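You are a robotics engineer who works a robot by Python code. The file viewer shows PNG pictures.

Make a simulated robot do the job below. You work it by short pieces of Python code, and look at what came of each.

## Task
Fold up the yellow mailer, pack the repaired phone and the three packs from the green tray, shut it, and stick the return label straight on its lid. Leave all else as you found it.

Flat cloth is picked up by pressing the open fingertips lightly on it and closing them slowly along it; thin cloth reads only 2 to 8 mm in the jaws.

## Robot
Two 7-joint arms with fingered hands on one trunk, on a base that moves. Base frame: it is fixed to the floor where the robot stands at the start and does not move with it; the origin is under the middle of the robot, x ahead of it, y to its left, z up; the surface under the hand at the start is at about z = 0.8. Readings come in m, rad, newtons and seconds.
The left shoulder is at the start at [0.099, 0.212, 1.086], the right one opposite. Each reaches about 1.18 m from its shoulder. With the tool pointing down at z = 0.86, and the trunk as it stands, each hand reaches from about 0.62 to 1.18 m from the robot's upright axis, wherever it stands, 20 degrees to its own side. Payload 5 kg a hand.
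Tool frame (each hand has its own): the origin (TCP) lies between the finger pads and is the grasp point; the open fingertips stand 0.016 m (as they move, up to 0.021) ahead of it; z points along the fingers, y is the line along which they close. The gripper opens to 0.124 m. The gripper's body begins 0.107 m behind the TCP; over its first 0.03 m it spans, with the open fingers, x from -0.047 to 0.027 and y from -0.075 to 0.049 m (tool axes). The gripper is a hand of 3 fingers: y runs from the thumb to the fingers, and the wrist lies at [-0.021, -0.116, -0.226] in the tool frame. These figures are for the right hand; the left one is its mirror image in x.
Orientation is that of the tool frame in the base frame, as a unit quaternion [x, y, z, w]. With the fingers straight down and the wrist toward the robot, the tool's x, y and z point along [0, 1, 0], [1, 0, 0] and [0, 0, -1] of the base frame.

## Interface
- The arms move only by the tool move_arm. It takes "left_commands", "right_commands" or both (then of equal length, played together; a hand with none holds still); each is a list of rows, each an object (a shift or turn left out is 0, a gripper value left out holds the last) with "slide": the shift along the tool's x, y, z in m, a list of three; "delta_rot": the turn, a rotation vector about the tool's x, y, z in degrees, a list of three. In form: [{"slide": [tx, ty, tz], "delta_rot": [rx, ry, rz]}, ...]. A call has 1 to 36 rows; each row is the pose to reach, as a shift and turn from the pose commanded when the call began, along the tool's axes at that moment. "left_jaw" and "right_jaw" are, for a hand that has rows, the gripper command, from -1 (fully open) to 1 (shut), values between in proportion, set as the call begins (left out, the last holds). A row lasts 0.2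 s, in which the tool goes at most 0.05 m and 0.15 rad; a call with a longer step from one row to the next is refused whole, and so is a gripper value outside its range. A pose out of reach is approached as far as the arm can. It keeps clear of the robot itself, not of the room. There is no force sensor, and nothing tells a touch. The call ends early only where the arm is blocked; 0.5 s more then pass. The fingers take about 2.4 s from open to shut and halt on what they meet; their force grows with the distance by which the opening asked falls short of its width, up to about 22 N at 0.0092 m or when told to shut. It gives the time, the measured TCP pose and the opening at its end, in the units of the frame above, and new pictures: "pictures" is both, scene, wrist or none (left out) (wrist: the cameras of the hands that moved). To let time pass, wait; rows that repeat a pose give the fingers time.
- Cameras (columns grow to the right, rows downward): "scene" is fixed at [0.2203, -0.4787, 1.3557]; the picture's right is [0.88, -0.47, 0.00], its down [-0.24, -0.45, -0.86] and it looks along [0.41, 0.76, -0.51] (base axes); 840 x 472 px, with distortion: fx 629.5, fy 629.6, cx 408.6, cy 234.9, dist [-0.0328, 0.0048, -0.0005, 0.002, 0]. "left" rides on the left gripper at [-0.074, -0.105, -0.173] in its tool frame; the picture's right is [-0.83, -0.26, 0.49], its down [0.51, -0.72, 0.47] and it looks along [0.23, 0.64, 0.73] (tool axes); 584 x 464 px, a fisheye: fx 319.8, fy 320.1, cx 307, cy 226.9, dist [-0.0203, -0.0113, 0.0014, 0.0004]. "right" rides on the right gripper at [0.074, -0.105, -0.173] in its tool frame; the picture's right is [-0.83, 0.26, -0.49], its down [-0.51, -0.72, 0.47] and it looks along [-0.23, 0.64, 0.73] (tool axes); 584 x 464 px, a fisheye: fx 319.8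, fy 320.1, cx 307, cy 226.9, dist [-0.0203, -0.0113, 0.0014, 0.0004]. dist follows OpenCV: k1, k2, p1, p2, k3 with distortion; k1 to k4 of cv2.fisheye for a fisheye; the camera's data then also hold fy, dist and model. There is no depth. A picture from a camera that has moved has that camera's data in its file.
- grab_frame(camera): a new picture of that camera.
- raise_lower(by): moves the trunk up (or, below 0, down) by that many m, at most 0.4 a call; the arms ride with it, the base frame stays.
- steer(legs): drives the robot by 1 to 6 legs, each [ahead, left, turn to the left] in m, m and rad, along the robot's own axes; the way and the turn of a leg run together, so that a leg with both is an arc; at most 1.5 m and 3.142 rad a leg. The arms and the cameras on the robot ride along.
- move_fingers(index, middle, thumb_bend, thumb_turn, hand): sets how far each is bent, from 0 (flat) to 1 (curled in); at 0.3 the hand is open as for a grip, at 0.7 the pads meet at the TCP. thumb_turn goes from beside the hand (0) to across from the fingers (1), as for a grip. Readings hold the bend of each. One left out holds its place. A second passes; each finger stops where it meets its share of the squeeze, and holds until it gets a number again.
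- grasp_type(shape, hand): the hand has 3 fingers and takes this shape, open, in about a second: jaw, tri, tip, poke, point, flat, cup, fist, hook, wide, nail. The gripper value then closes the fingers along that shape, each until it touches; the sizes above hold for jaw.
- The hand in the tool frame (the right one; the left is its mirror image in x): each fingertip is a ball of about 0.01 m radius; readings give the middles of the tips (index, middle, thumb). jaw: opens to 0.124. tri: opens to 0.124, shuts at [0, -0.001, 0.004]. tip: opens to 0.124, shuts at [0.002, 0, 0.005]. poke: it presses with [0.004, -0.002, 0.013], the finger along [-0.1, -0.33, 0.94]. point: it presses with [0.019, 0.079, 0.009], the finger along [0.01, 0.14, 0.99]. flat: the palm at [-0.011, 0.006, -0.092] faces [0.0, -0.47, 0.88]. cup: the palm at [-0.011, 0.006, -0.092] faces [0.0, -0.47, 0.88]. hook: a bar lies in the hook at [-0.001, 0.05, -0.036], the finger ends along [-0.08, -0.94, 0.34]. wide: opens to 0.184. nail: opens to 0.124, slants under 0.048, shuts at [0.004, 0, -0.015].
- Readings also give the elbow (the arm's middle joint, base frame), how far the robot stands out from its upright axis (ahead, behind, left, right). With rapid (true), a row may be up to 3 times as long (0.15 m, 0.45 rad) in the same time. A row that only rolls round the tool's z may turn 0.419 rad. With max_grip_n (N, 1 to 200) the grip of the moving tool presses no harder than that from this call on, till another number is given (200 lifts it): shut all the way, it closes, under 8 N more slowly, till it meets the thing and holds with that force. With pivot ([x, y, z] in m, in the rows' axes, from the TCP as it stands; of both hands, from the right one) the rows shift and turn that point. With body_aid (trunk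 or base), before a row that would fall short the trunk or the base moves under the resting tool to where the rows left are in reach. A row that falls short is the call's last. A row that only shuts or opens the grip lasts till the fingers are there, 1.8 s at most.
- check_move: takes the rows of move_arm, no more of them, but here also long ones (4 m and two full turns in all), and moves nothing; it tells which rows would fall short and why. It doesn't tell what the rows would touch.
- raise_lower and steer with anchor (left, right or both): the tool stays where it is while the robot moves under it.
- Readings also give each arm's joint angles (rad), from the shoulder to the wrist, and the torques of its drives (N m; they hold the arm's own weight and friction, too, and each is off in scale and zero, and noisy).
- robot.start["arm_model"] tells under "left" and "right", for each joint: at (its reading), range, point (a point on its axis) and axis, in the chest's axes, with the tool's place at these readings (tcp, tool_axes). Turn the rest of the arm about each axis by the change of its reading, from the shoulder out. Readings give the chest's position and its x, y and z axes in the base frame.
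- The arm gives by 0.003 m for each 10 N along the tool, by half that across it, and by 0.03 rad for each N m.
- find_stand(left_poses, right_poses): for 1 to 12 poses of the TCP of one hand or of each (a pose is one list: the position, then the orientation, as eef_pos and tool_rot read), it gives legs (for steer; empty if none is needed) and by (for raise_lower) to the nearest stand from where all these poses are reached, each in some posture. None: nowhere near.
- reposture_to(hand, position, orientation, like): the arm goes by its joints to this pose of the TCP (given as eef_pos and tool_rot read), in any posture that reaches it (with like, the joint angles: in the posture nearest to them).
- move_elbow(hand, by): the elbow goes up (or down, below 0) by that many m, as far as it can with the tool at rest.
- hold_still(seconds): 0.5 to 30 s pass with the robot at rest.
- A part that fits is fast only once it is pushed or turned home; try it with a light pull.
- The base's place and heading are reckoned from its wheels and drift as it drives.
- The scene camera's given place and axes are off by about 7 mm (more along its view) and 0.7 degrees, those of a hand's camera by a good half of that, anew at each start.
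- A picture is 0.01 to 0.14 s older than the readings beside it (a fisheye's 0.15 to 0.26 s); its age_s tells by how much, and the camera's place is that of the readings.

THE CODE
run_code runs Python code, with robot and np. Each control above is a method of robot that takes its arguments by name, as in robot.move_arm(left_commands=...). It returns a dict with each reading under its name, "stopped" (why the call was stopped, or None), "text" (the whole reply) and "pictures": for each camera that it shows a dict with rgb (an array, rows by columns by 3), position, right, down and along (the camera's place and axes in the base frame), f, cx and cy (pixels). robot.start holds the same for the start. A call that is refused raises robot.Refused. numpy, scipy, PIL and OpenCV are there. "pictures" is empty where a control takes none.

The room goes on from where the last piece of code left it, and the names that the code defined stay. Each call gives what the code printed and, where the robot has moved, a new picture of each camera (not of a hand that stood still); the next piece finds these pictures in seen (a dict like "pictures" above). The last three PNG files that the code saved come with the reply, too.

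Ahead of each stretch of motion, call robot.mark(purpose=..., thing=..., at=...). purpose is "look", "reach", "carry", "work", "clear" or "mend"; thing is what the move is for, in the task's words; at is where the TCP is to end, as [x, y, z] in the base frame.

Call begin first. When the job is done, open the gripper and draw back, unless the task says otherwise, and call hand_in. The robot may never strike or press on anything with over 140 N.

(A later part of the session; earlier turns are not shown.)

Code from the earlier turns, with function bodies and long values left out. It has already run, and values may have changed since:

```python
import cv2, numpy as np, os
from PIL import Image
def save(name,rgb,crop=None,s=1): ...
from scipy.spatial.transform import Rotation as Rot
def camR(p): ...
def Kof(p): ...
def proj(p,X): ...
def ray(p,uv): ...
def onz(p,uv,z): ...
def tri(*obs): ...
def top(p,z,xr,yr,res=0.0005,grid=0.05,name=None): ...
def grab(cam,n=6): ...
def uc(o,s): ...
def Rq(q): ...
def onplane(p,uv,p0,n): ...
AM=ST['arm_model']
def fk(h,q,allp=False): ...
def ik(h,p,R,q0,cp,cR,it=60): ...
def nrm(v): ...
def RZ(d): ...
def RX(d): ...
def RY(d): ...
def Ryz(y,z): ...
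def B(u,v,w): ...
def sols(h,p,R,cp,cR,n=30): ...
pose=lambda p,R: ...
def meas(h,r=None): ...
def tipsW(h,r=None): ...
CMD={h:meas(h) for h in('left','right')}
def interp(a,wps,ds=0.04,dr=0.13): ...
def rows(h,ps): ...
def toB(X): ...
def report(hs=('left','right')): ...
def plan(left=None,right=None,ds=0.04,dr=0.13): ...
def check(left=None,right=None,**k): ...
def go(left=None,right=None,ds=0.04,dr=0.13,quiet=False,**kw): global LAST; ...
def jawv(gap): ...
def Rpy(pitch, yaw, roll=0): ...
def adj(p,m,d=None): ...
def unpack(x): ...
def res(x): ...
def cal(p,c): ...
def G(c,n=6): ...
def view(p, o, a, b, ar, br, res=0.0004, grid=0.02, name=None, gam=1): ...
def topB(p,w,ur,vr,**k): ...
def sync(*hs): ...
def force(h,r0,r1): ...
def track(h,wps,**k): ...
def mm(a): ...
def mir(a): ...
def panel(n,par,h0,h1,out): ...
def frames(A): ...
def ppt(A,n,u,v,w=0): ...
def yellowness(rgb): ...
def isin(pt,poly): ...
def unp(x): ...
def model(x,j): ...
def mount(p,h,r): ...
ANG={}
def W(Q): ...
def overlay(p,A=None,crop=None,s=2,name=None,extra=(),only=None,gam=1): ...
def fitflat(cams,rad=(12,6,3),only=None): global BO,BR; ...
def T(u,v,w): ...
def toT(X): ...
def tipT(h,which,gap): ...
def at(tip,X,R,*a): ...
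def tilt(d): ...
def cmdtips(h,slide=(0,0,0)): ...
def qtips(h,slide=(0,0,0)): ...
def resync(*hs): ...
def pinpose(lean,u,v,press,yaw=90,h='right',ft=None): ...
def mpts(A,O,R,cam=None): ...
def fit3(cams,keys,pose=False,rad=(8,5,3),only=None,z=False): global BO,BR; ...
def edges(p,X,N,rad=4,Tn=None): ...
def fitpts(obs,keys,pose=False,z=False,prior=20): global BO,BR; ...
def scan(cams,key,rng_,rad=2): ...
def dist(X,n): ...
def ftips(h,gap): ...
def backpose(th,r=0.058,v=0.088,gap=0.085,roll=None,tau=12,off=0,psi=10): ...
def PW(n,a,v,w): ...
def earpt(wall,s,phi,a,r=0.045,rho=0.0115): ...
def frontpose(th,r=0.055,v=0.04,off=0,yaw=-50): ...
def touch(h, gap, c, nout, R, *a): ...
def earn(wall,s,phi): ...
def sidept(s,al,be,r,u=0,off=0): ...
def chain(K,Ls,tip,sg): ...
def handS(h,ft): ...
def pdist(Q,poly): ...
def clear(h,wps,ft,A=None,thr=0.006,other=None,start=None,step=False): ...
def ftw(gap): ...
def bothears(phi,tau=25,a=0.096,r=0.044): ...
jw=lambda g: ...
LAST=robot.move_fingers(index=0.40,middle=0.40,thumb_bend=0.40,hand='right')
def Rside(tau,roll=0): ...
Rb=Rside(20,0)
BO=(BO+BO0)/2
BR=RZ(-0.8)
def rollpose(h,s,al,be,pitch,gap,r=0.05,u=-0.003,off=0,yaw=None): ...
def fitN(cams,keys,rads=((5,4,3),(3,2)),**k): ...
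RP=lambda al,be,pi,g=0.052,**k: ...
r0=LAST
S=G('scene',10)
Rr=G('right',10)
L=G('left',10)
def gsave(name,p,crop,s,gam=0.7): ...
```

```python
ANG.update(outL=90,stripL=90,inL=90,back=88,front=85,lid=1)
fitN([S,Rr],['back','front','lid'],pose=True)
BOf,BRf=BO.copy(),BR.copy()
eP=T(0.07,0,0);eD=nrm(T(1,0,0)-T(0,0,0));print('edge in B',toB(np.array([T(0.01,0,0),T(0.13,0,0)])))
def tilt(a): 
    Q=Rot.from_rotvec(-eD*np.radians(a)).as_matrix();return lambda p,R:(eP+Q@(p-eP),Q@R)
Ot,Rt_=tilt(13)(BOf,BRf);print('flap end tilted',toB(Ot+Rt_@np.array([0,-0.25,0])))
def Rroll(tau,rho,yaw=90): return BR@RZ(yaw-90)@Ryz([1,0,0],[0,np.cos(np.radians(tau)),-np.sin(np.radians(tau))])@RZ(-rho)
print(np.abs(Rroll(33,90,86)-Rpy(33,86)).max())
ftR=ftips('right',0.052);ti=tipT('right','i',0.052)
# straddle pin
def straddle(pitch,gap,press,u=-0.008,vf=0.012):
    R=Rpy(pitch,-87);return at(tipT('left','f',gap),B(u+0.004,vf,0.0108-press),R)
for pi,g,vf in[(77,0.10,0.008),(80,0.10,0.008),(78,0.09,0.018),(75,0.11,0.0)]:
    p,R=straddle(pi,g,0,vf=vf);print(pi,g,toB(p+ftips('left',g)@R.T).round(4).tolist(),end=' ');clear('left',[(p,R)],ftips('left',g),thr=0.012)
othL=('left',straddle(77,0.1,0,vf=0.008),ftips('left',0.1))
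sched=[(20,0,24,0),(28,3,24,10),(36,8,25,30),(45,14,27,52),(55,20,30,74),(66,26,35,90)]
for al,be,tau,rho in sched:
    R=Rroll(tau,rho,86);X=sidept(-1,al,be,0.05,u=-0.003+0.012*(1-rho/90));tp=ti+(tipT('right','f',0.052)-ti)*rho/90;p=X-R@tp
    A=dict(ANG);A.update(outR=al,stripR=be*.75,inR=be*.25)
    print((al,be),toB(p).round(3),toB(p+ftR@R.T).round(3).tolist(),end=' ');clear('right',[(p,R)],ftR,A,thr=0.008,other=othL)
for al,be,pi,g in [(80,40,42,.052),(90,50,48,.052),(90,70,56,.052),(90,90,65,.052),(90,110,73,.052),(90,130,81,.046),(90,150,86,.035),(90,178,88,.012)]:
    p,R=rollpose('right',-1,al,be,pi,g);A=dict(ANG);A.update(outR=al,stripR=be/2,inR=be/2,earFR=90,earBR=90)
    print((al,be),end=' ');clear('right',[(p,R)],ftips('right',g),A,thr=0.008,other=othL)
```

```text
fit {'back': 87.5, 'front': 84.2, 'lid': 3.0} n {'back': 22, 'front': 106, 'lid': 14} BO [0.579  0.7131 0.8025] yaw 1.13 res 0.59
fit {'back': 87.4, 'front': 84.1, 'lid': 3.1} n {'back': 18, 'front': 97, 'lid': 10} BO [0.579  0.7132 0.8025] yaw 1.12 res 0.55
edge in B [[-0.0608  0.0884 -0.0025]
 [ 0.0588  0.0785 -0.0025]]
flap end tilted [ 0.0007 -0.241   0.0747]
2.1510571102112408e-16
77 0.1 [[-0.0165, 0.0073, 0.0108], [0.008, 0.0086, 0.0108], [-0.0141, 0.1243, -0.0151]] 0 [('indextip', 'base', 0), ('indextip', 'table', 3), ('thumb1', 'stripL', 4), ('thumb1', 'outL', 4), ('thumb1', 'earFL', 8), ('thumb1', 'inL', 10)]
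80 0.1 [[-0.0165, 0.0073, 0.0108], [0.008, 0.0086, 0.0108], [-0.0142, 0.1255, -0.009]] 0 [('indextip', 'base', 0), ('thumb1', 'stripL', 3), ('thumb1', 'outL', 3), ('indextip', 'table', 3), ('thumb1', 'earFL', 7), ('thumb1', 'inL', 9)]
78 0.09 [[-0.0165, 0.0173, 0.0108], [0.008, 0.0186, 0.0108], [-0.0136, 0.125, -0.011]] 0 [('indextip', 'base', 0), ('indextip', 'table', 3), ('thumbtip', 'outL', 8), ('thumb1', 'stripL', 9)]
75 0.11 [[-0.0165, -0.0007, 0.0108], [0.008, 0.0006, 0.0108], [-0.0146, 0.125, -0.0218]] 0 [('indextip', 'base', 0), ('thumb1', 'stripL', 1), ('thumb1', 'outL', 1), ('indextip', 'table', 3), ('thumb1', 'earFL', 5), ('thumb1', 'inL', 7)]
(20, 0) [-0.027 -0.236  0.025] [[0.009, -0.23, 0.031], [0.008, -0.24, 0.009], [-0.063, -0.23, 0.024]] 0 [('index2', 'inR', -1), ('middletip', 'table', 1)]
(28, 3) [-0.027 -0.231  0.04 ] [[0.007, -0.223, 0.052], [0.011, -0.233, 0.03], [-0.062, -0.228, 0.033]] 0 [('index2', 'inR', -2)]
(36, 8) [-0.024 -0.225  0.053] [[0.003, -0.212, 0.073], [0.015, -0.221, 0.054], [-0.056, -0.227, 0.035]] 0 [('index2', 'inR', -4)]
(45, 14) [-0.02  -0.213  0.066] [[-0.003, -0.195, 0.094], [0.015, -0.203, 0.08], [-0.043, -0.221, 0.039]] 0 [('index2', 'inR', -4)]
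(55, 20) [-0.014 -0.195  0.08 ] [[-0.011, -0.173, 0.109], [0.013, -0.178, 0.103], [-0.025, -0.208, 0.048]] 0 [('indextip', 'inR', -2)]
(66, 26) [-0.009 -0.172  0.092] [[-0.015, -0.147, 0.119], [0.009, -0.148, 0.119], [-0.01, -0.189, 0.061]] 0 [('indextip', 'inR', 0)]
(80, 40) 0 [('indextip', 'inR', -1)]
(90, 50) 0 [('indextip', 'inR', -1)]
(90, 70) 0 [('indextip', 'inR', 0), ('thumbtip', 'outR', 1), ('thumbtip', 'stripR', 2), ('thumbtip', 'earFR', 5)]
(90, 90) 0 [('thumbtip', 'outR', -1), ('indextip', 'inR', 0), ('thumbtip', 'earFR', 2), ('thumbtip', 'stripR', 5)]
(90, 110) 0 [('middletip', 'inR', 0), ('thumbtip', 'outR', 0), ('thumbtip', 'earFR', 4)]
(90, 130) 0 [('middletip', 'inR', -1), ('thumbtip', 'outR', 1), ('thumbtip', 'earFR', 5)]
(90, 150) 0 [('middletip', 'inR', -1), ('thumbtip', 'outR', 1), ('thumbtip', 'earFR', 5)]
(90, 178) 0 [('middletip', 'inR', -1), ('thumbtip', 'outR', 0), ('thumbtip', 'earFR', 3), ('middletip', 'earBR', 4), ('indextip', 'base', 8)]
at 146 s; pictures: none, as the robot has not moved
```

```python
Rs24=Rroll(24,0,86)
wr1=[(B(0.004,-0.104,0.042),Rb,0.004),(B(0.0,-0.16,0.05),Rside(22),0.03)]
wr2=[(B(-0.015,-0.23,0.048),Rs24),(B(-0.029,-0.285,0.032),Rs24,0.03)]
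track('right',wr1+wr2)
print('wrist',wr2[-1][0]+Rs24@[-0.021,-0.116,-0.226],'palm',wr2[-1][0]+Rs24@[-0.03,0,-0.12])
robot.mark(purpose='reach',thing='mailer: right side wall',at=wr2[-1][0].tolist())
go(right=wr1,right_jaw=jw(0.16),quiet=True)
Lpinch=CMD['left']
nR=len(interp(CMD['right'],wr2))
tl=lambda a,dz=0:(tilt(a)(*Lpinch)[0]-[0,0,dz],tilt(a)(*Lpinch)[1])
r0=LAST
go(left=[Lpinch]*(nR-1)+[tl(3,0.0003),tl(6,0.0006),tl(9,0.001),tl(12,0.001)],right=wr2,right_jaw=jw(0.054))
print(force('left',r0,LAST))
S=G('scene');Rr=G('right');L=G('left');cams=[S,Rr,L]
BO,BR=tilt(12)(BOf,BRf)
overlay(Rr,crop=(60,60,500,430),s=2.5,name='r.png',gam=0.7);overlay(L,crop=(100,0,520,400),s=2.5,name='l.png',gam=0.7);overlay(S,crop=(200,20,420,250),s=4.5,name='s.png',gam=0.7)
BO,BR=BOf,BRf
```

```text
right q [ 1.08  0.82 -0.59  2.08  1.11 -0.58  1.22] err 0.0000 margin 0.43 elbow [0.151 0.101 0.791] wrist [0.468 0.391 0.902]
right q [ 1.1   0.96 -0.59  2.07  1.35 -0.54  1.05] err 0.0000 margin 0.45 elbow [0.134 0.057 0.838] wrist [0.471 0.334 0.917]
right q [ 0.99  1.12 -0.51  2.1   1.42 -0.47  1.02] err 0.0000 margin 0.41 elbow [0.085 0.015 0.886] wrist [0.442 0.274 0.923]
right q [ 0.87  1.22 -0.44  2.06  1.75 -0.39  0.71] err 0.0000 margin 0.45 elbow [ 0.049 -0.008  0.921] wrist [0.429 0.219 0.907]
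wrist [0.4289 0.2188 0.9072] palm [0.5495 0.306  0.8559]
t 148.7 stopped: None
left tcp [0.5673 0.8226 0.8238] B [-0.0096  0.1096  0.0213] err mm [-0.1  1.4  2.9] rot err deg [-0.08 -0.17  0.37] gap 0.0116 bend [0.7, 0.68, 0.67, 1.0]
   tipsB [[-0.0166, 0.0966, 0.0207], [0.0064, 0.0959, 0.0218], [-0.01, 0.1201, 0.017]] q [1.307, 0.757, -0.452, 1.82, 1.696, -1.45, -0.761] tau [19.94, 10.83, 20.16, 4.5, 0.54, 0.61, -0.17] elbow [0.2239, 1.1791, 0.8278]
right tcp [0.5552 0.4276 0.8345] B [-0.0294 -0.2851  0.032 ] err mm [-0.4 -0.1  0. ] rot err deg [-0.19  0.01 -0.11] gap 0.0709 bend [0.5, 0.51, 0.44, 0.99]
   tipsB [[0.0115, -0.2805, 0.0374], [0.0087, -0.289, 0.0162], [-0.0798, -0.278, 0.0303]] q [0.845, 1.211, -0.414, 2.063, 1.74, -0.408, 0.707] tau [22.03, 29.32, 15.45, 4.79, 0.55, 1.26, -0.3] elbow [0.048, -0.0076, 0.9174]
[-1.  -1.8 -1.3]
at 149 s; pictures: scene, right, left, r.png, l.png, s.png
```

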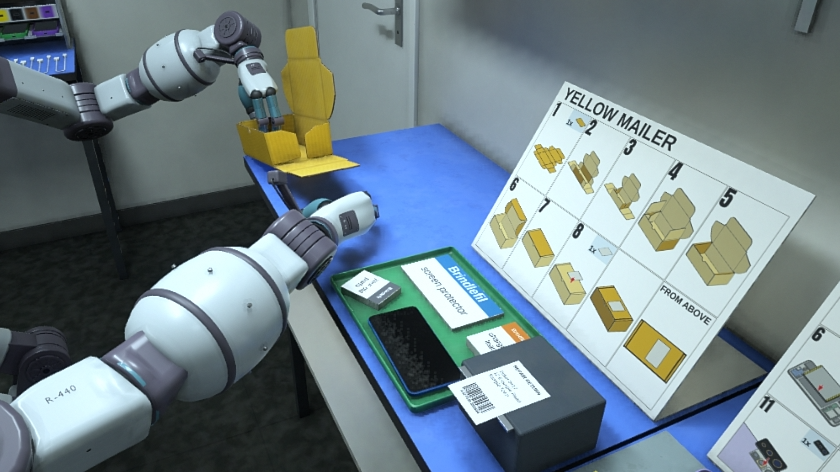

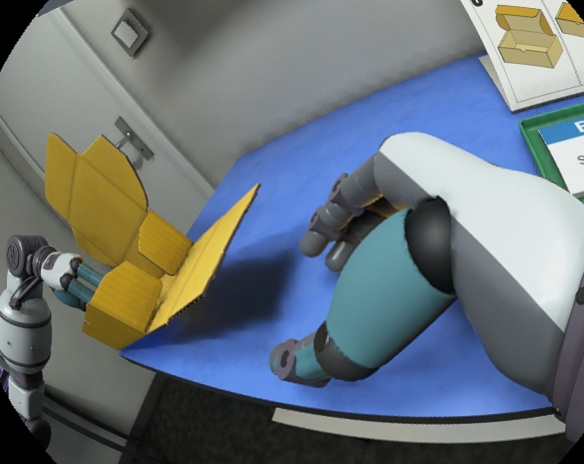

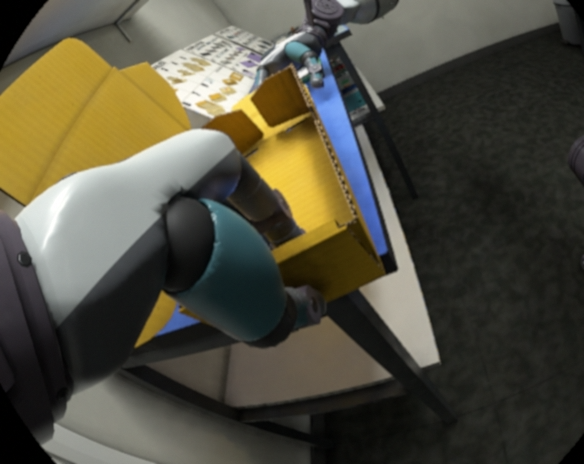

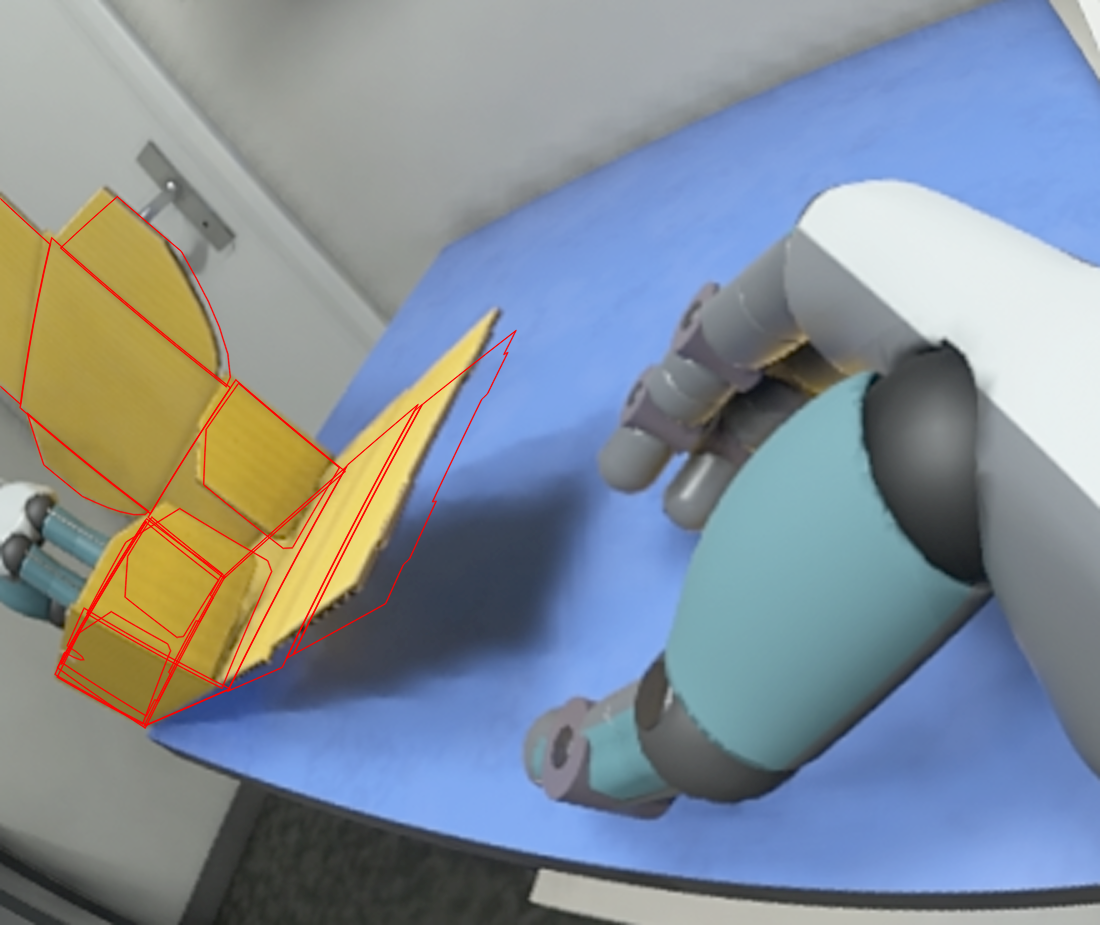

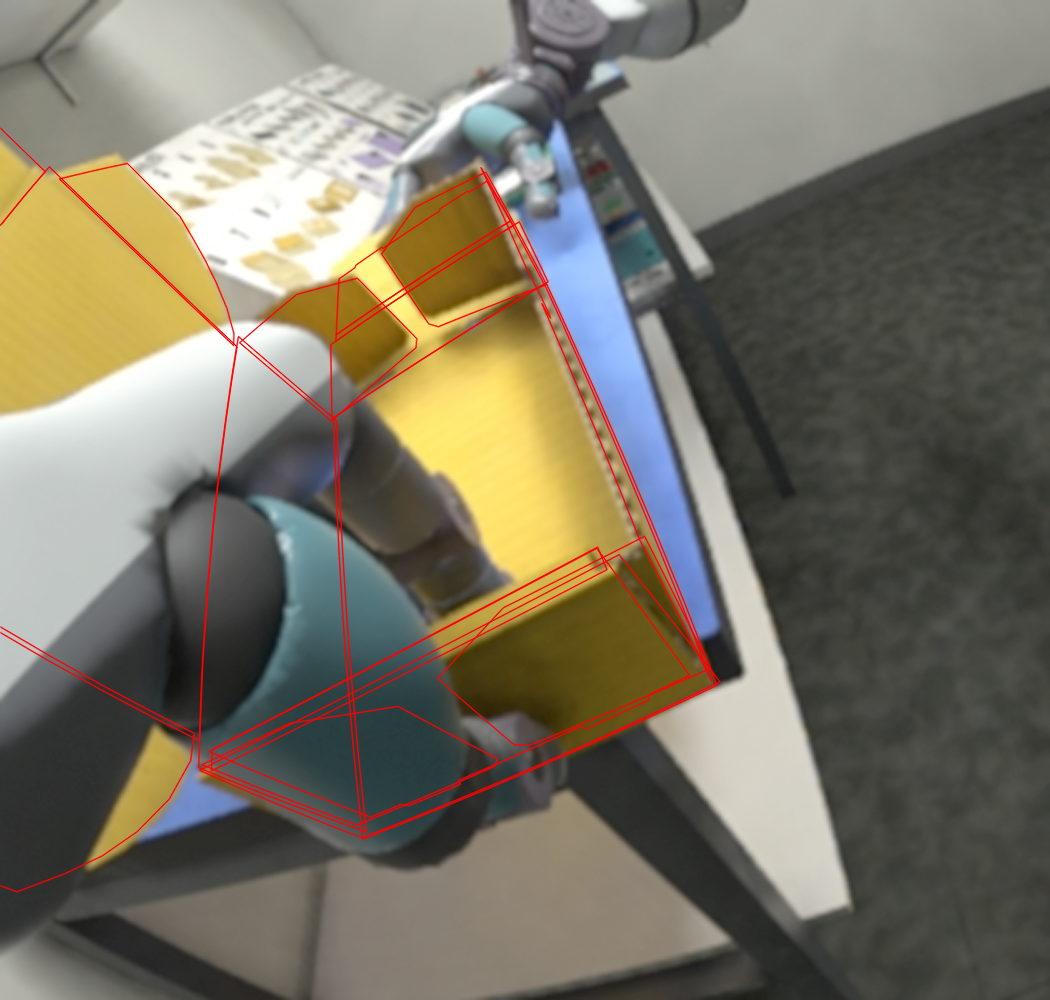

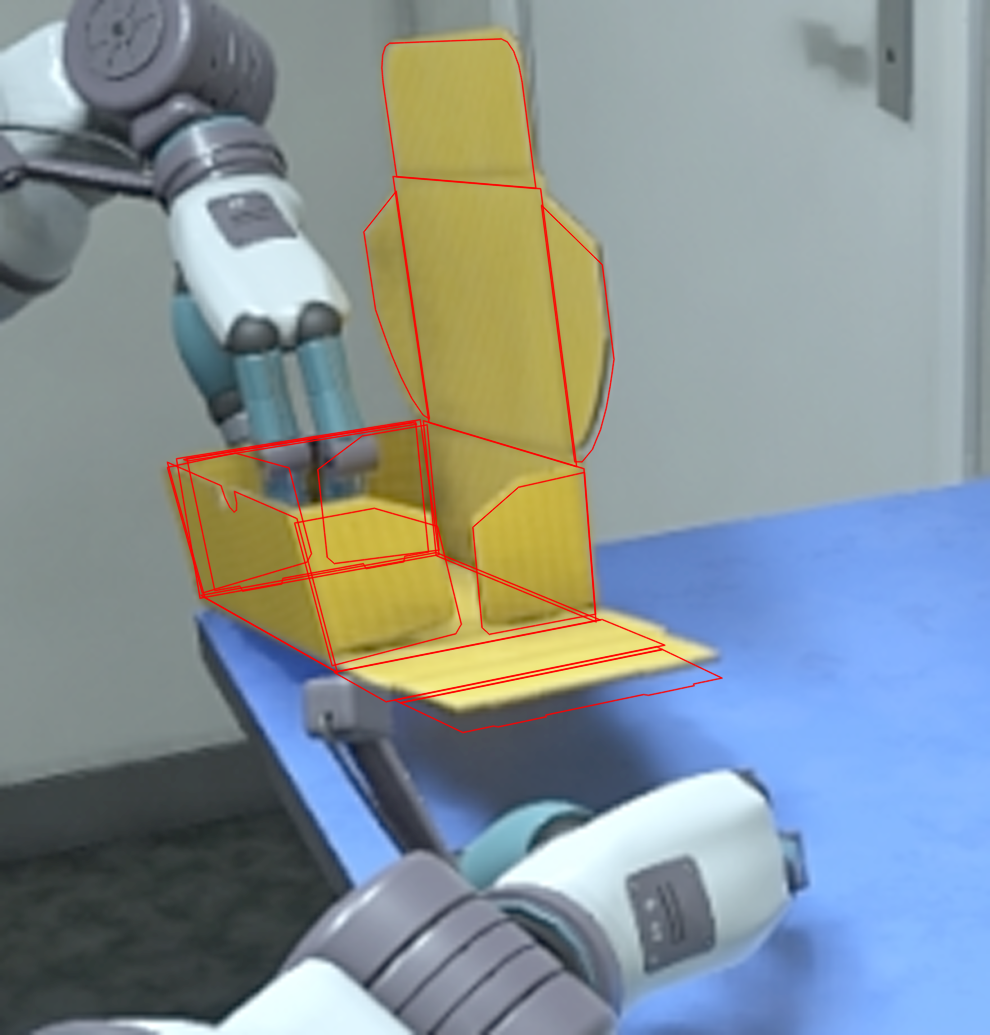

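```python
def liftpose(al,be,tau,rho,off=0):
    R=Rroll(tau,rho,86);X=sidept(-1,al,be,0.05,u=-0.003+0.012*(1-rho/90),off=off);tp=ti+(tipT('right','f',0.052)-ti)*rho/90
    return (X-R@tp,R)
lp=liftpose(30,0,24,12)
print(toB(lp[0]+ftR@lp[1].T))
go(right=[(B(-0.028,-0.245,0.036),Rroll(24,5,86),0.025),lp+(0.012,)],quiet=True)
robot.mark(purpose='work',thing='mailer: hold the base down',at=straddle(77,0.1,0.005,vf=0.008)[0].tolist())
mid=at(tipT('left','f',0.1),B(-0.004,0.021,0.029),Rpy(77,-87))
r0=LAST
go(left=[CMD['left'],mid+(0.0045,),at(tipT('left','f',0.1),B(-0.004,0.013,0.016),Rpy(77,-87),0.006),straddle(77,0.1,0.005,vf=0.009)+(0.005,)],left_jaw=jawv(0.1))
print(force('left',r0,LAST))
S=G('scene');Rr=G('right');L=G('left');cams=[S,Rr,L]
ANG.update(outR=28,stripR=2,inR=1)
overlay(Rr,crop=(60,60,500,430),s=2.5,name='r.png',gam=0.7);overlay(L,crop=(100,0,520,400),s=2.5,name='l.png',gam=0.7);overlay(S,crop=(200,20,420,250),s=4.5,name='s.png',gam=0.7)
```

```text
[[ 0.0071 -0.2223  0.0531]
 [ 0.0115 -0.2324  0.0312]
 [-0.0616 -0.2279  0.0323]]
t 155.2 stopped: None
left tcp [0.5656 0.7813 0.8045] B [-0.0121  0.0683  0.002 ] err mm [-1.   0.5  4.7] rot err deg [-0.79 -0.16 -0.18] gap 0.0998 bend [0.38, 0.38, 0.37, 0.99]
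   tipsB [[-0.018, 0.0096, 0.0109], [0.0065, 0.011, 0.0123], [-0.0147, 0.1266, -0.0168]] q [1.302, 0.707, -0.496, 1.84, 1.632, -1.417, -0.77] tau [17.63, 10.39, 18.7, 3.78, 0.28, -0.14, -0.19] elbow [0.2292, 1.1574, 0.8137]
[-1.3  1.1 -2.4]
at 155 s; pictures: scene, right, left, r.png, l.png, s.png
```

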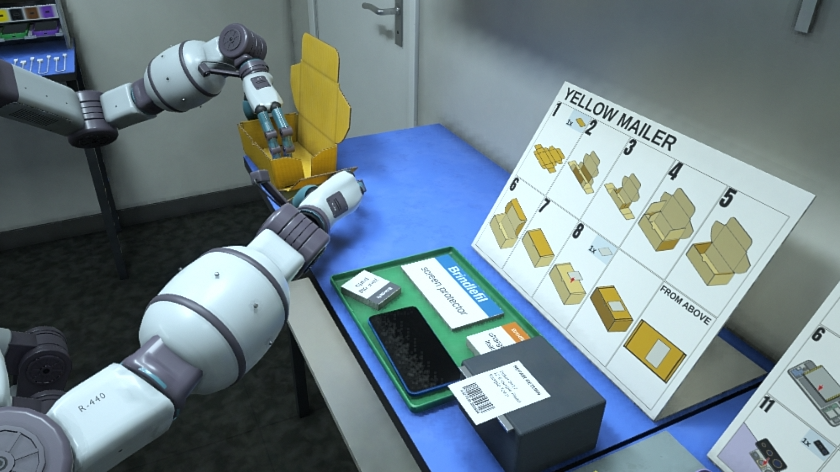

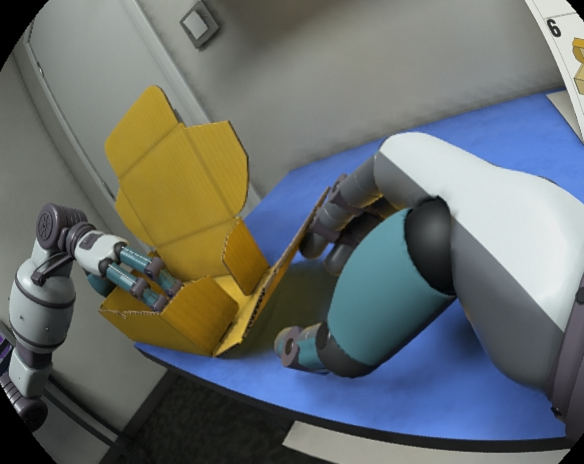

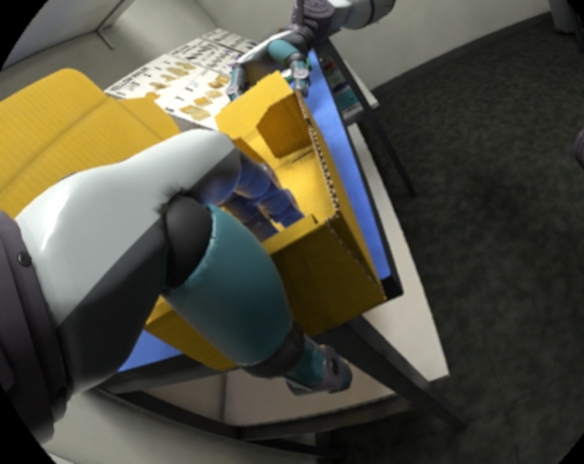

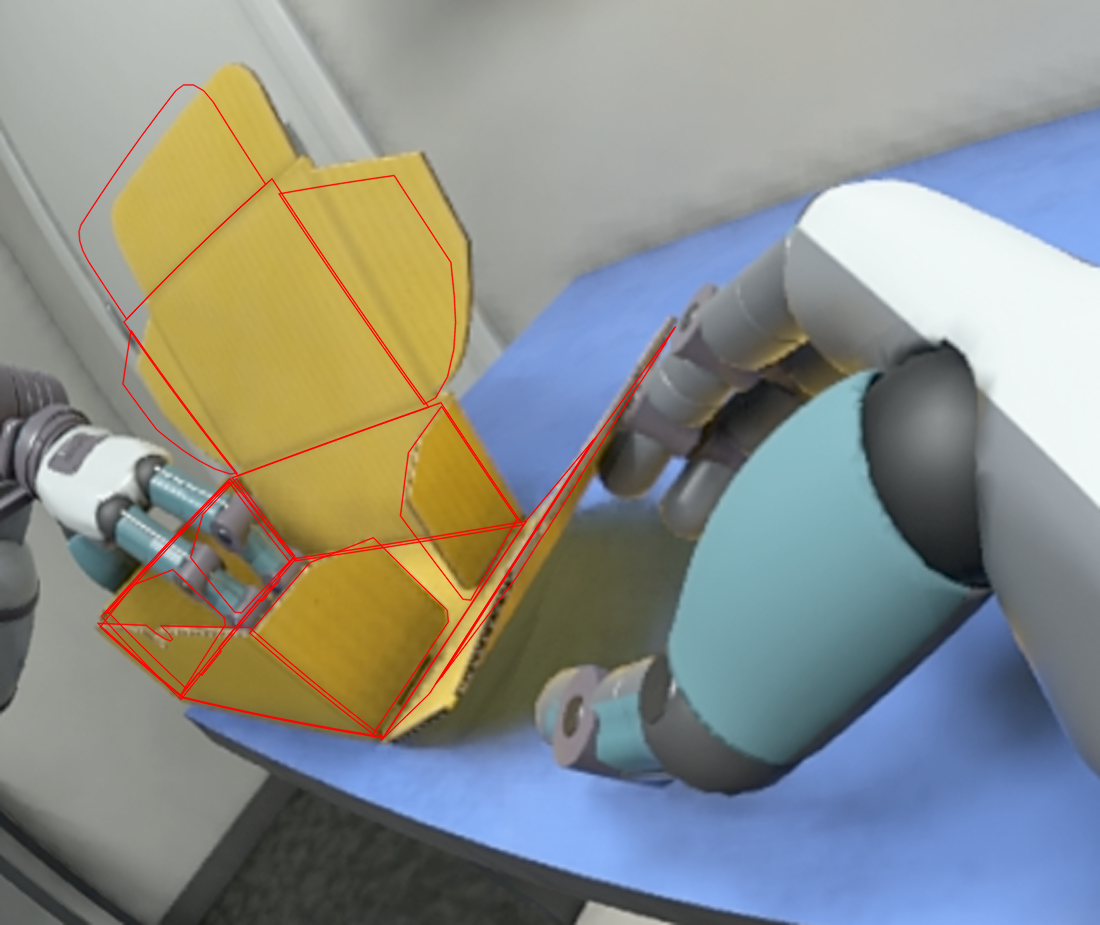

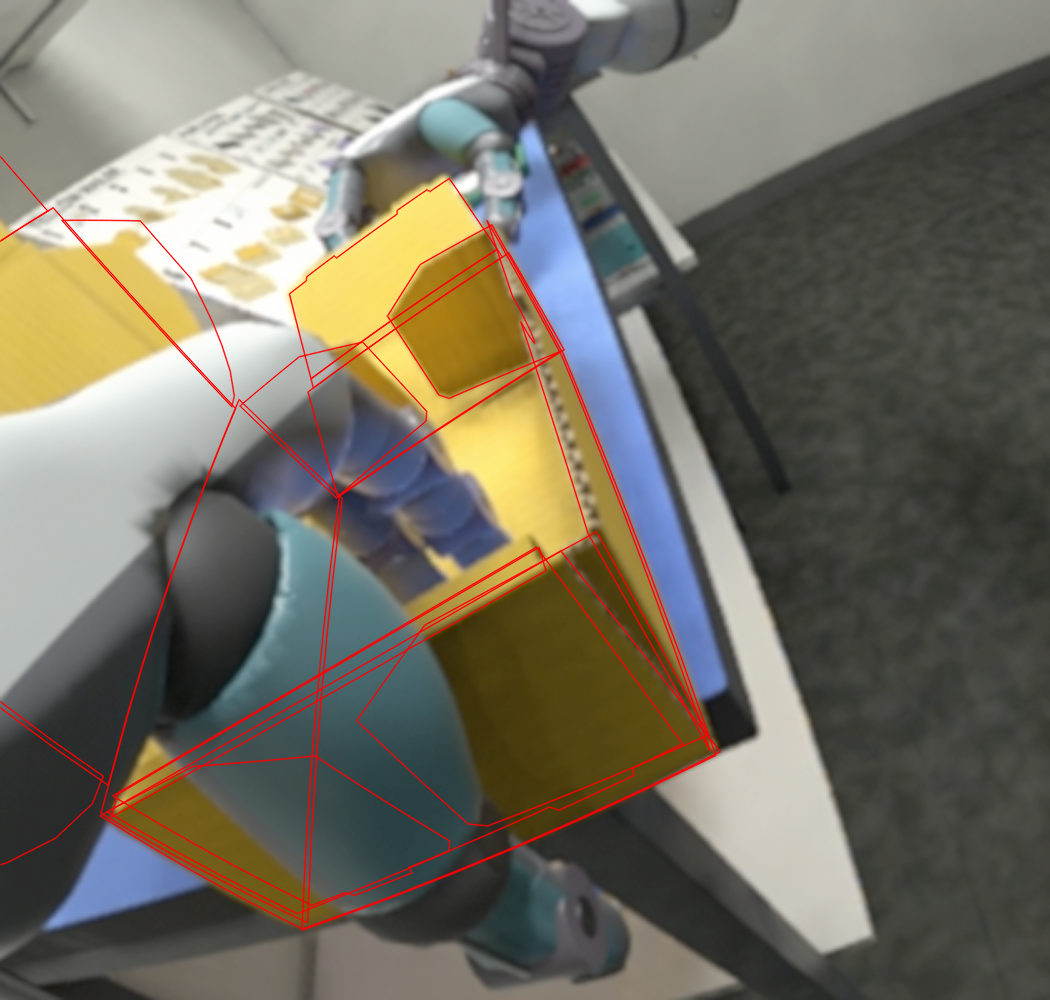

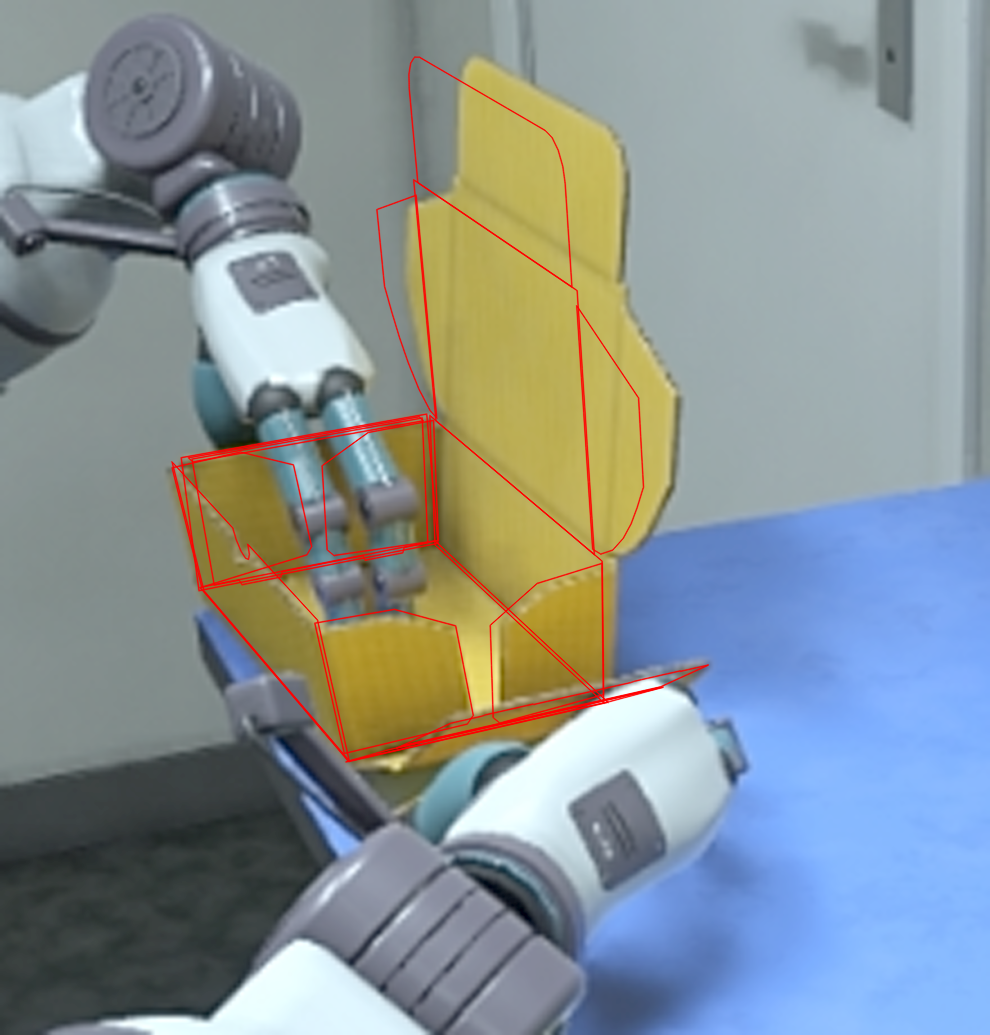

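```python
c1=uc((60,60),2.5);c2=uc((200,20),4.5);c3=uc((100,0),2.5)
obs=[(Rr,'inR',55.7,-249.8,c1(670,316)),(Rr,'outR',-62.5,-177.5,c1(452,706)),(Rr,'base',-61.5,-108.5,c1(386,740)),(S,'inR',55.7,-249.8,c2(710,664)),(S,'outR',-62.5,-177.5,c2(392,770)),
(L,'inR',-55.7,-249.8,c3(446,176)),(L,'inR',55.7,-249.8,c3(289,295)),(Rr,'wingR',221,-156.5,c1(422,153)),(S,'wingR',221,-156.5,c2(678,392)),(S,'back',130,-105,c2(614,562)),(Rr,'back',130,-105,c1(450,395)),(S,'front',-130,-105,c2(316,628)),(Rr,'front',-130,-105,c1(250,634)),(S,'front',-130,105,c2(170,470))]
ANG.update(inR=0,stripR=10,outR=24)
fitpts(obs,['outR','stripR','front','back','lid'],pose=True,prior=100)
fitN([S,Rr],['outR','stripR','back','front','lid'],pose=True,rads=((3,2),))
overlay(Rr,crop=(60,60,500,430),s=2.5,name='r.png',gam=0.7);overlay(L,crop=(100,0,520,400),s=2.5,name='l.png',gam=0.7);overlay(S,crop=(200,20,420,250),s=4.5,name='s.png',gam=0.7)
report()
```

```text
fit {'outR': 23.0, 'stripR': 15.4, 'front': 82.7, 'back': 82.3, 'lid': 1.5} BO [0.5776 0.7101 0.8025] yaw 1.55 err [2.  0.4 0.6 1.1 0.7 0.4 1.9 2.4 0.7 0.3 0.1 1.2 0.9 1.1]
fit {'outR': 23.6, 'stripR': 21.9, 'back': 82.9, 'front': 82.1, 'lid': 1.0} n {'outR': 48, 'stripR': 26, 'back': 37, 'front': 120, 'lid': 12} BO [0.5789 0.7111 0.8025] yaw 1.43 res 0.54
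t 155.2 stopped: None
left tcp [0.5656 0.7813 0.8045] B [-0.0115  0.0705  0.002 ] err mm [-1.   0.5  4.7] rot err deg [-0.79 -0.16 -0.18] gap 0.0998 bend [0.38, 0.38, 0.37, 0.99]
   tipsB [[-0.0178, 0.0118, 0.0109], [0.0068, 0.0131, 0.0123], [-0.0138, 0.1287, -0.0168]] q [1.302, 0.707, -0.496, 1.84, 1.632, -1.417, -0.77] tau [17.63, 10.39, 18.7, 3.78, 0.28, -0.14, -0.19] elbow [0.2292, 1.1574, 0.8137]
right tcp [0.5578 0.4813 0.8411] B [-0.0268 -0.2292  0.0386] err mm [ 0.8 -0.5 -2.2] rot err deg [-0.08  0.11 -0.06] gap 0.0538 bend [0.52, 0.53, 0.52, 1.0]
   tipsB [[0.0085, -0.2211, 0.0507], [0.0107, -0.2306, 0.0305], [-0.0631, -0.2262, 0.031]] q [0.89, 1.089, -0.449, 2.075, 1.702, -0.379, 0.531] tau [23.4, 26.8, 14.5, 6.83, 0.64, 1.44, -0.3] elbow [0.0699, 0.0208, 0.8656]
at 155 s; pictures: r.png, l.png, s.png
```

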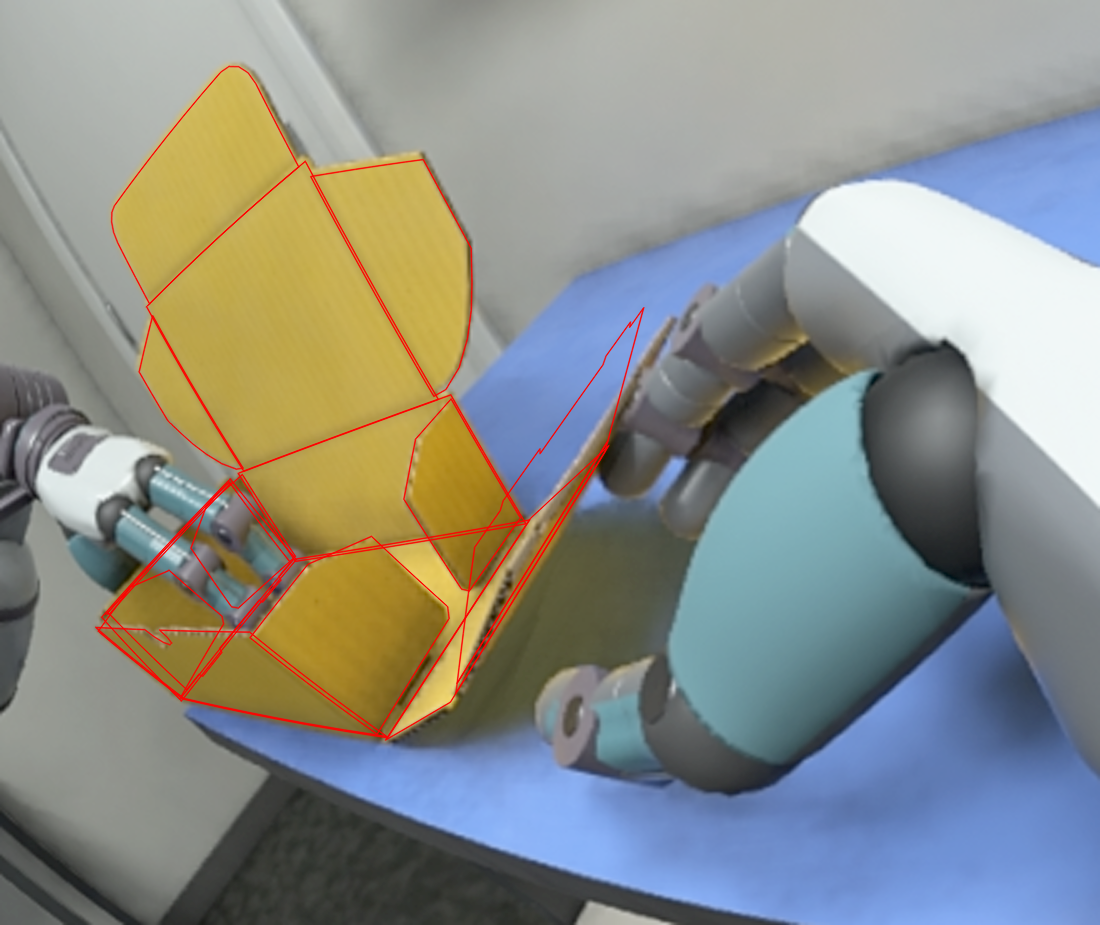

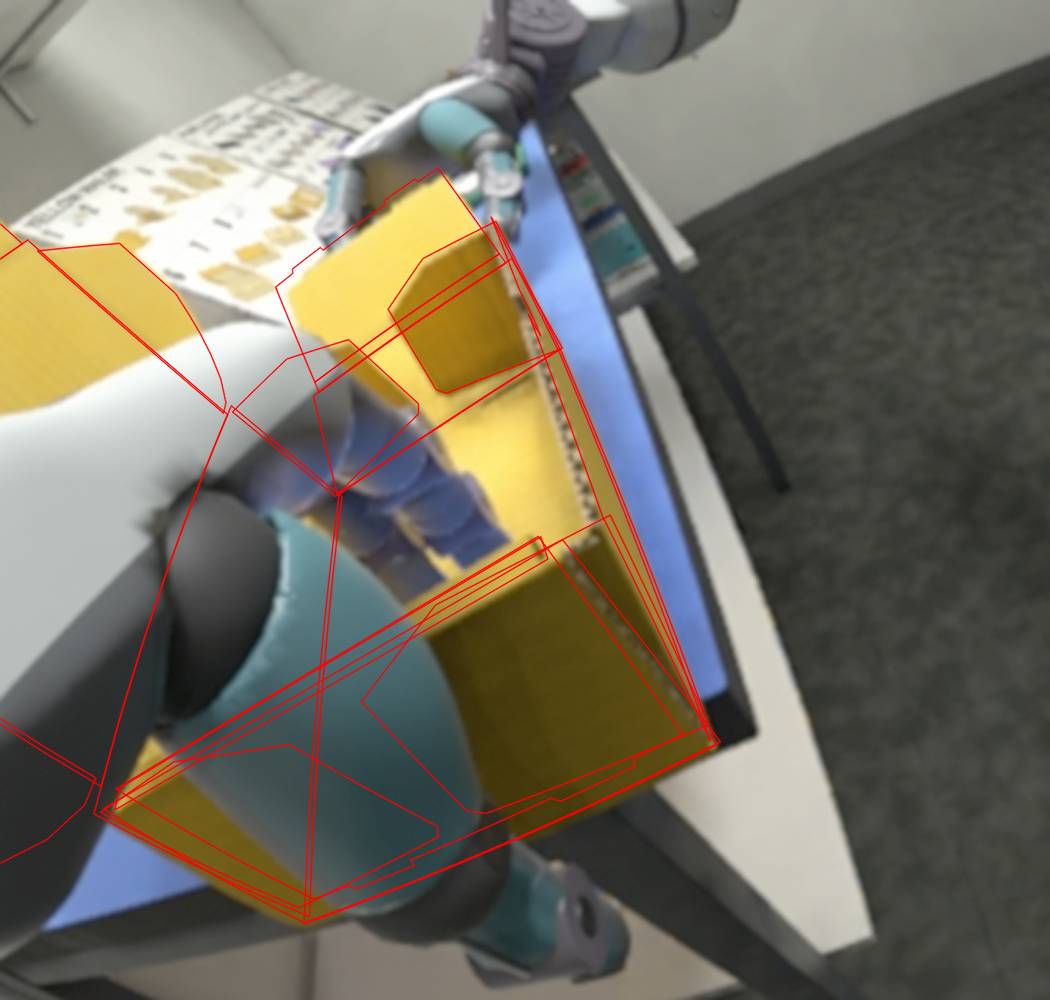

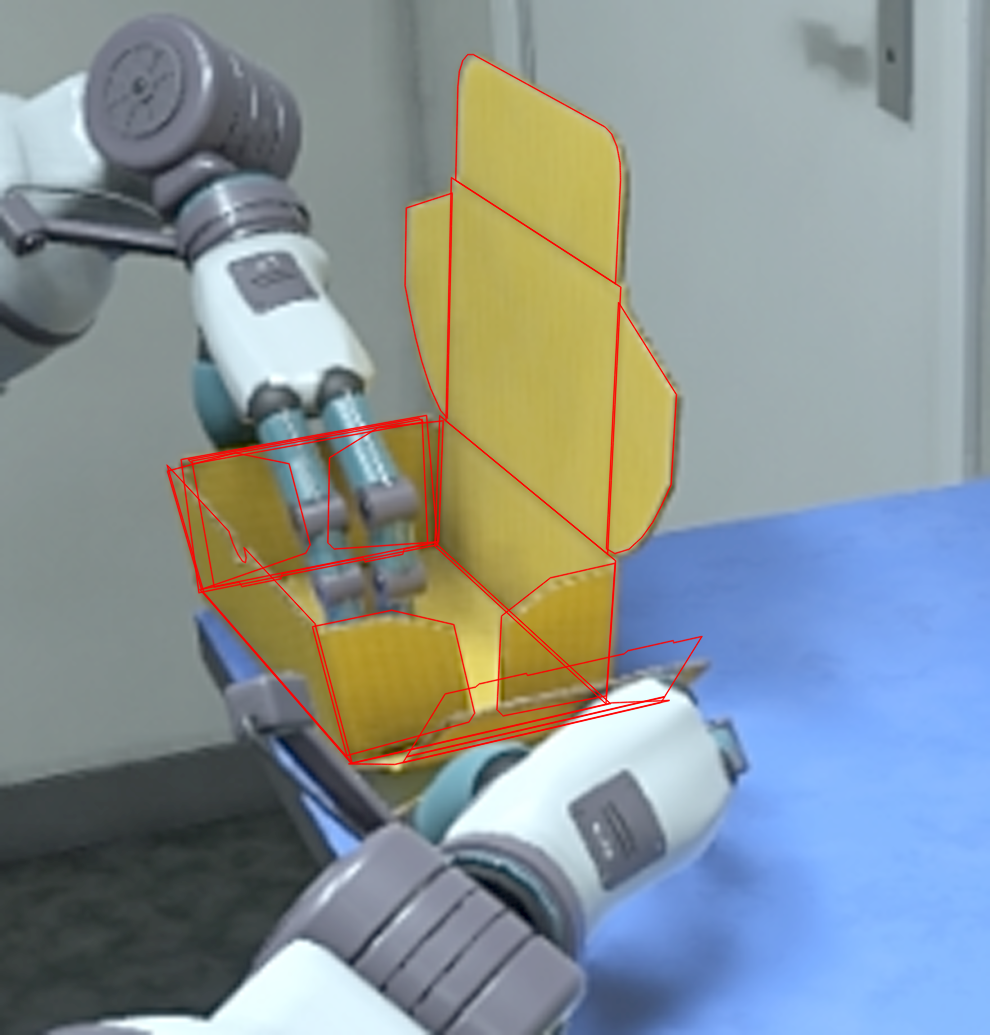

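```python
BO=np.array([0.5783,0.7107,0.8025]);BR=RZ(1.48);ANG.update(outR=23,stripR=15,back=82.5,front=82.5,lid=1.2)
RQ=lambda al,be,pi,g=0.052,**k:rollpose('right',-1,al,be,pi,g,**k)
sched=[(30,17,24,24),(38,19,25,40),(46,21,27,57),(55,24,30,74),(65,28,35,90)]
wr=[liftpose(*s)+(0.012,) for s in sched]+[RQ(80,38,42)+(0.01,),RQ(90,50,48)+(0.01,),RQ(90,66,54)+(0.008,)]
for s,w in zip(sched,wr):
    A=dict(ANG);A.update(outR=s[0],stripR=s[1],inR=0);print(s,end=' ');clear('right',[w],ftR,A,thr=0.008)
track('right',wr);check(right=wr)
```

```text
(30, 17, 24, 24) 0 [('indextip', 'inR', -2)]
(38, 19, 25, 40) 0 [('indextip', 'inR', -3)]
(46, 21, 27, 57) 0 [('indextip', 'inR', -3)]
(55, 24, 30, 74) 0 [('indextip', 'inR', -1)]
(65, 28, 35, 90) 0 [('indextip', 'inR', 1)]
right q [ 0.83  0.97 -0.31  2.02  1.94 -0.48  0.08] err 0.0000 margin 0.49 elbow [0.064 0.051 0.818] wrist [0.452 0.255 0.884]
right q [ 0.83  0.8  -0.2   1.96  2.05 -0.67 -0.31] err 0.0000 margin 0.56 elbow [0.076 0.099 0.762] wrist [0.476 0.253 0.877]
right q [ 0.89  0.69 -0.16  1.88  2.12 -0.88 -0.62] err 0.0000 margin 0.64 elbow [0.106 0.14  0.735] wrist [0.509 0.255 0.879]
right q [ 0.99  0.61 -0.17  1.8   2.15 -1.07 -0.88] err 0.0000 margin 0.71 elbow [0.148 0.167 0.73 ] wrist [0.547 0.265 0.895]
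right q [ 1.12  0.58 -0.22  1.74  2.13 -1.24 -1.06] err 0.0000 margin 0.73 elbow [0.195 0.183 0.745] wrist [0.584 0.287 0.929]
right q [ 1.2   0.59 -0.32  1.8   2.02 -1.19 -0.95] err 0.0000 margin 0.72 elbow [0.219 0.181 0.764] wrist [0.583 0.331 0.967]
right q [ 1.26  0.59 -0.41  1.82  1.92 -1.18 -0.86] err 0.0000 margin 0.69 elbow [0.239 0.183 0.779] wrist [0.583 0.369 0.987]
right q [ 1.31  0.61 -0.47  1.83  1.84 -1.2  -0.79] err 0.0000 margin 0.68 elbow [0.253 0.179 0.795] wrist [0.583 0.388 1.004]
23 rows: every row is in reach
right fingertips at the last pose, as now bent (base frame): [[0.565, 0.648, 0.908], [0.588, 0.646, 0.907], [0.57, 0.587, 0.866]]
at 155 s; pictures: scene
```

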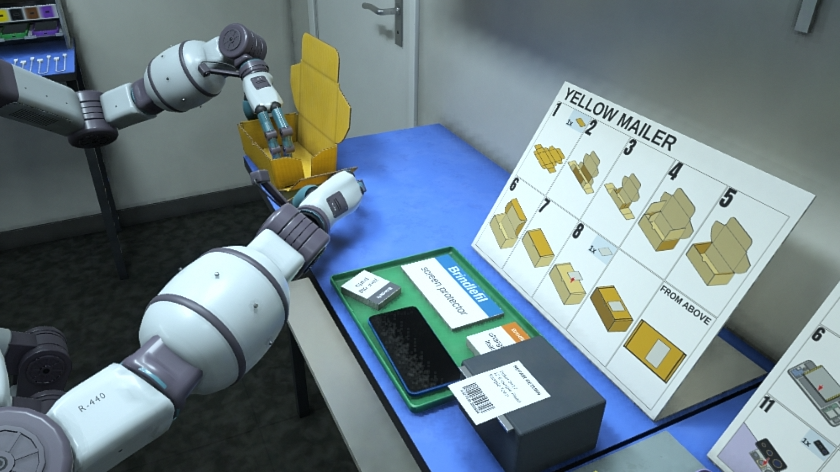

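```python
def boxd(X,lo,hi): return np.linalg.norm(np.maximum(np.maximum(np.array(lo)-X,X-np.array(hi)),0),axis=-1)
OBS={'tray':((0.47,-0.04,0.8),(0.71,0.28,0.83)),'printer':((0.46,-0.17,0.8),(0.70,-0.02,0.91)),'card':((0.73,-0.25,0.8),(0.9,0.25,1.07))}
def armclear(h,wps,ft=None,start=None,q=None,ret=False):
    q=np.array(LAST[h+'_joint angles']) if q is None else q;cp=np.array(LAST['chest position']);cR=np.array(LAST['chest axes']).T
    res={};lo,hi=np.array(AM[h]['range']).T;mm=9;me=0
    for i,(p,R) in enumerate(interp(start or CMD[h],wps,0.02,0.1)):
        q,e,el=ik(h,p,R,q,cp,cR);P_,Rt,pts,ax=fk(h,q,True);wr_=cp+cR@pts[5];Ln=np.linalg.norm(el-wr_);s=np.linspace(0,Ln,20)
        mm=min(mm,np.min(np.r_[q-lo,hi-q]));me=max(me,e)
        X=wr_+np.outer(s,(el-wr_)/Ln);rd=np.interp(s,[0,0.06,0.09,0.13,0.22,0.28,Ln-0.05,Ln],[0.055,0.045,0.06,0.08,0.08,0.05,0.055,0.075]);nm=np.array(['arm']*20)
        if ft is not None:
            n2,C,r2=handS(h,ft);X=np.r_[X,p+C@R.T];rd=np.r_[rd,r2];nm=np.r_[nm,n2]
        D={k:boxd(X,*b)-rd for k,b in OBS.items()};D['table']=boxd(toT(X),(0,-3,-0.07),(0.5,0,0))-rd
        for k,d in D.items():
            j=d.argmin()
            if k not in res or d[j]<res[k][0]: res[k]=(d[j],str(nm[j]),i)
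    print(h,{k:(round(v[0]*1000),)+v[1:] for k,v in res.items()},'margin %.2f err %.4f'%(mm,me),'q',q.round(2))
    if ret: return q
armclear('right',wr,ftR)
sched=[(30,17,29,22),(38,19,33,38),(46,21,36,55),(55,24,38,73),(65,28,40,90)]
wr=[liftpose(*s)+(0.012,) for s in sched]+[RQ(80,38,44)+(0.01,),RQ(90,50,48)+(0.01,),RQ(90,66,54)+(0.008,)]
armclear('right',wr,ftR)
for s,w in zip(sched,wr):
    A=dict(ANG);A.update(outR=s[0],stripR=s[1],inR=0);print(s,end=' ');clear('right',[w],ftR,A,thr=0.008)
```

```text
right {'tray': (-43, 'arm', 14), 'printer': (169, 'arm', 2), 'card': (95, 'arm', 15), 'table': (-17, 'arm', 13)} margin 0.46 err 0.0000 q [ 1.31  0.6  -0.47  1.83  1.84 -1.2  -0.79]
right {'tray': (-19, 'arm', 15), 'printer': (158, 'arm', 8), 'card': (96, 'arm', 15), 'table': (9, 'arm', 15)} margin 0.45 err 0.0000 q [ 1.33  0.63 -0.5   1.83  1.86 -1.17 -0.8 ]
(30, 17, 29, 22) 0 [('indextip', 'inR', -2)]
(38, 19, 33, 38) 0 [('index2', 'inR', -4)]
(46, 21, 36, 55) 0 [('index2', 'inR', -4)]
(55, 24, 38, 73) 0 [('indextip', 'inR', -2)]
(65, 28, 40, 90) 0 [('indextip', 'inR', 1)]
at 155 s; pictures: none, as the robot has not moved
```

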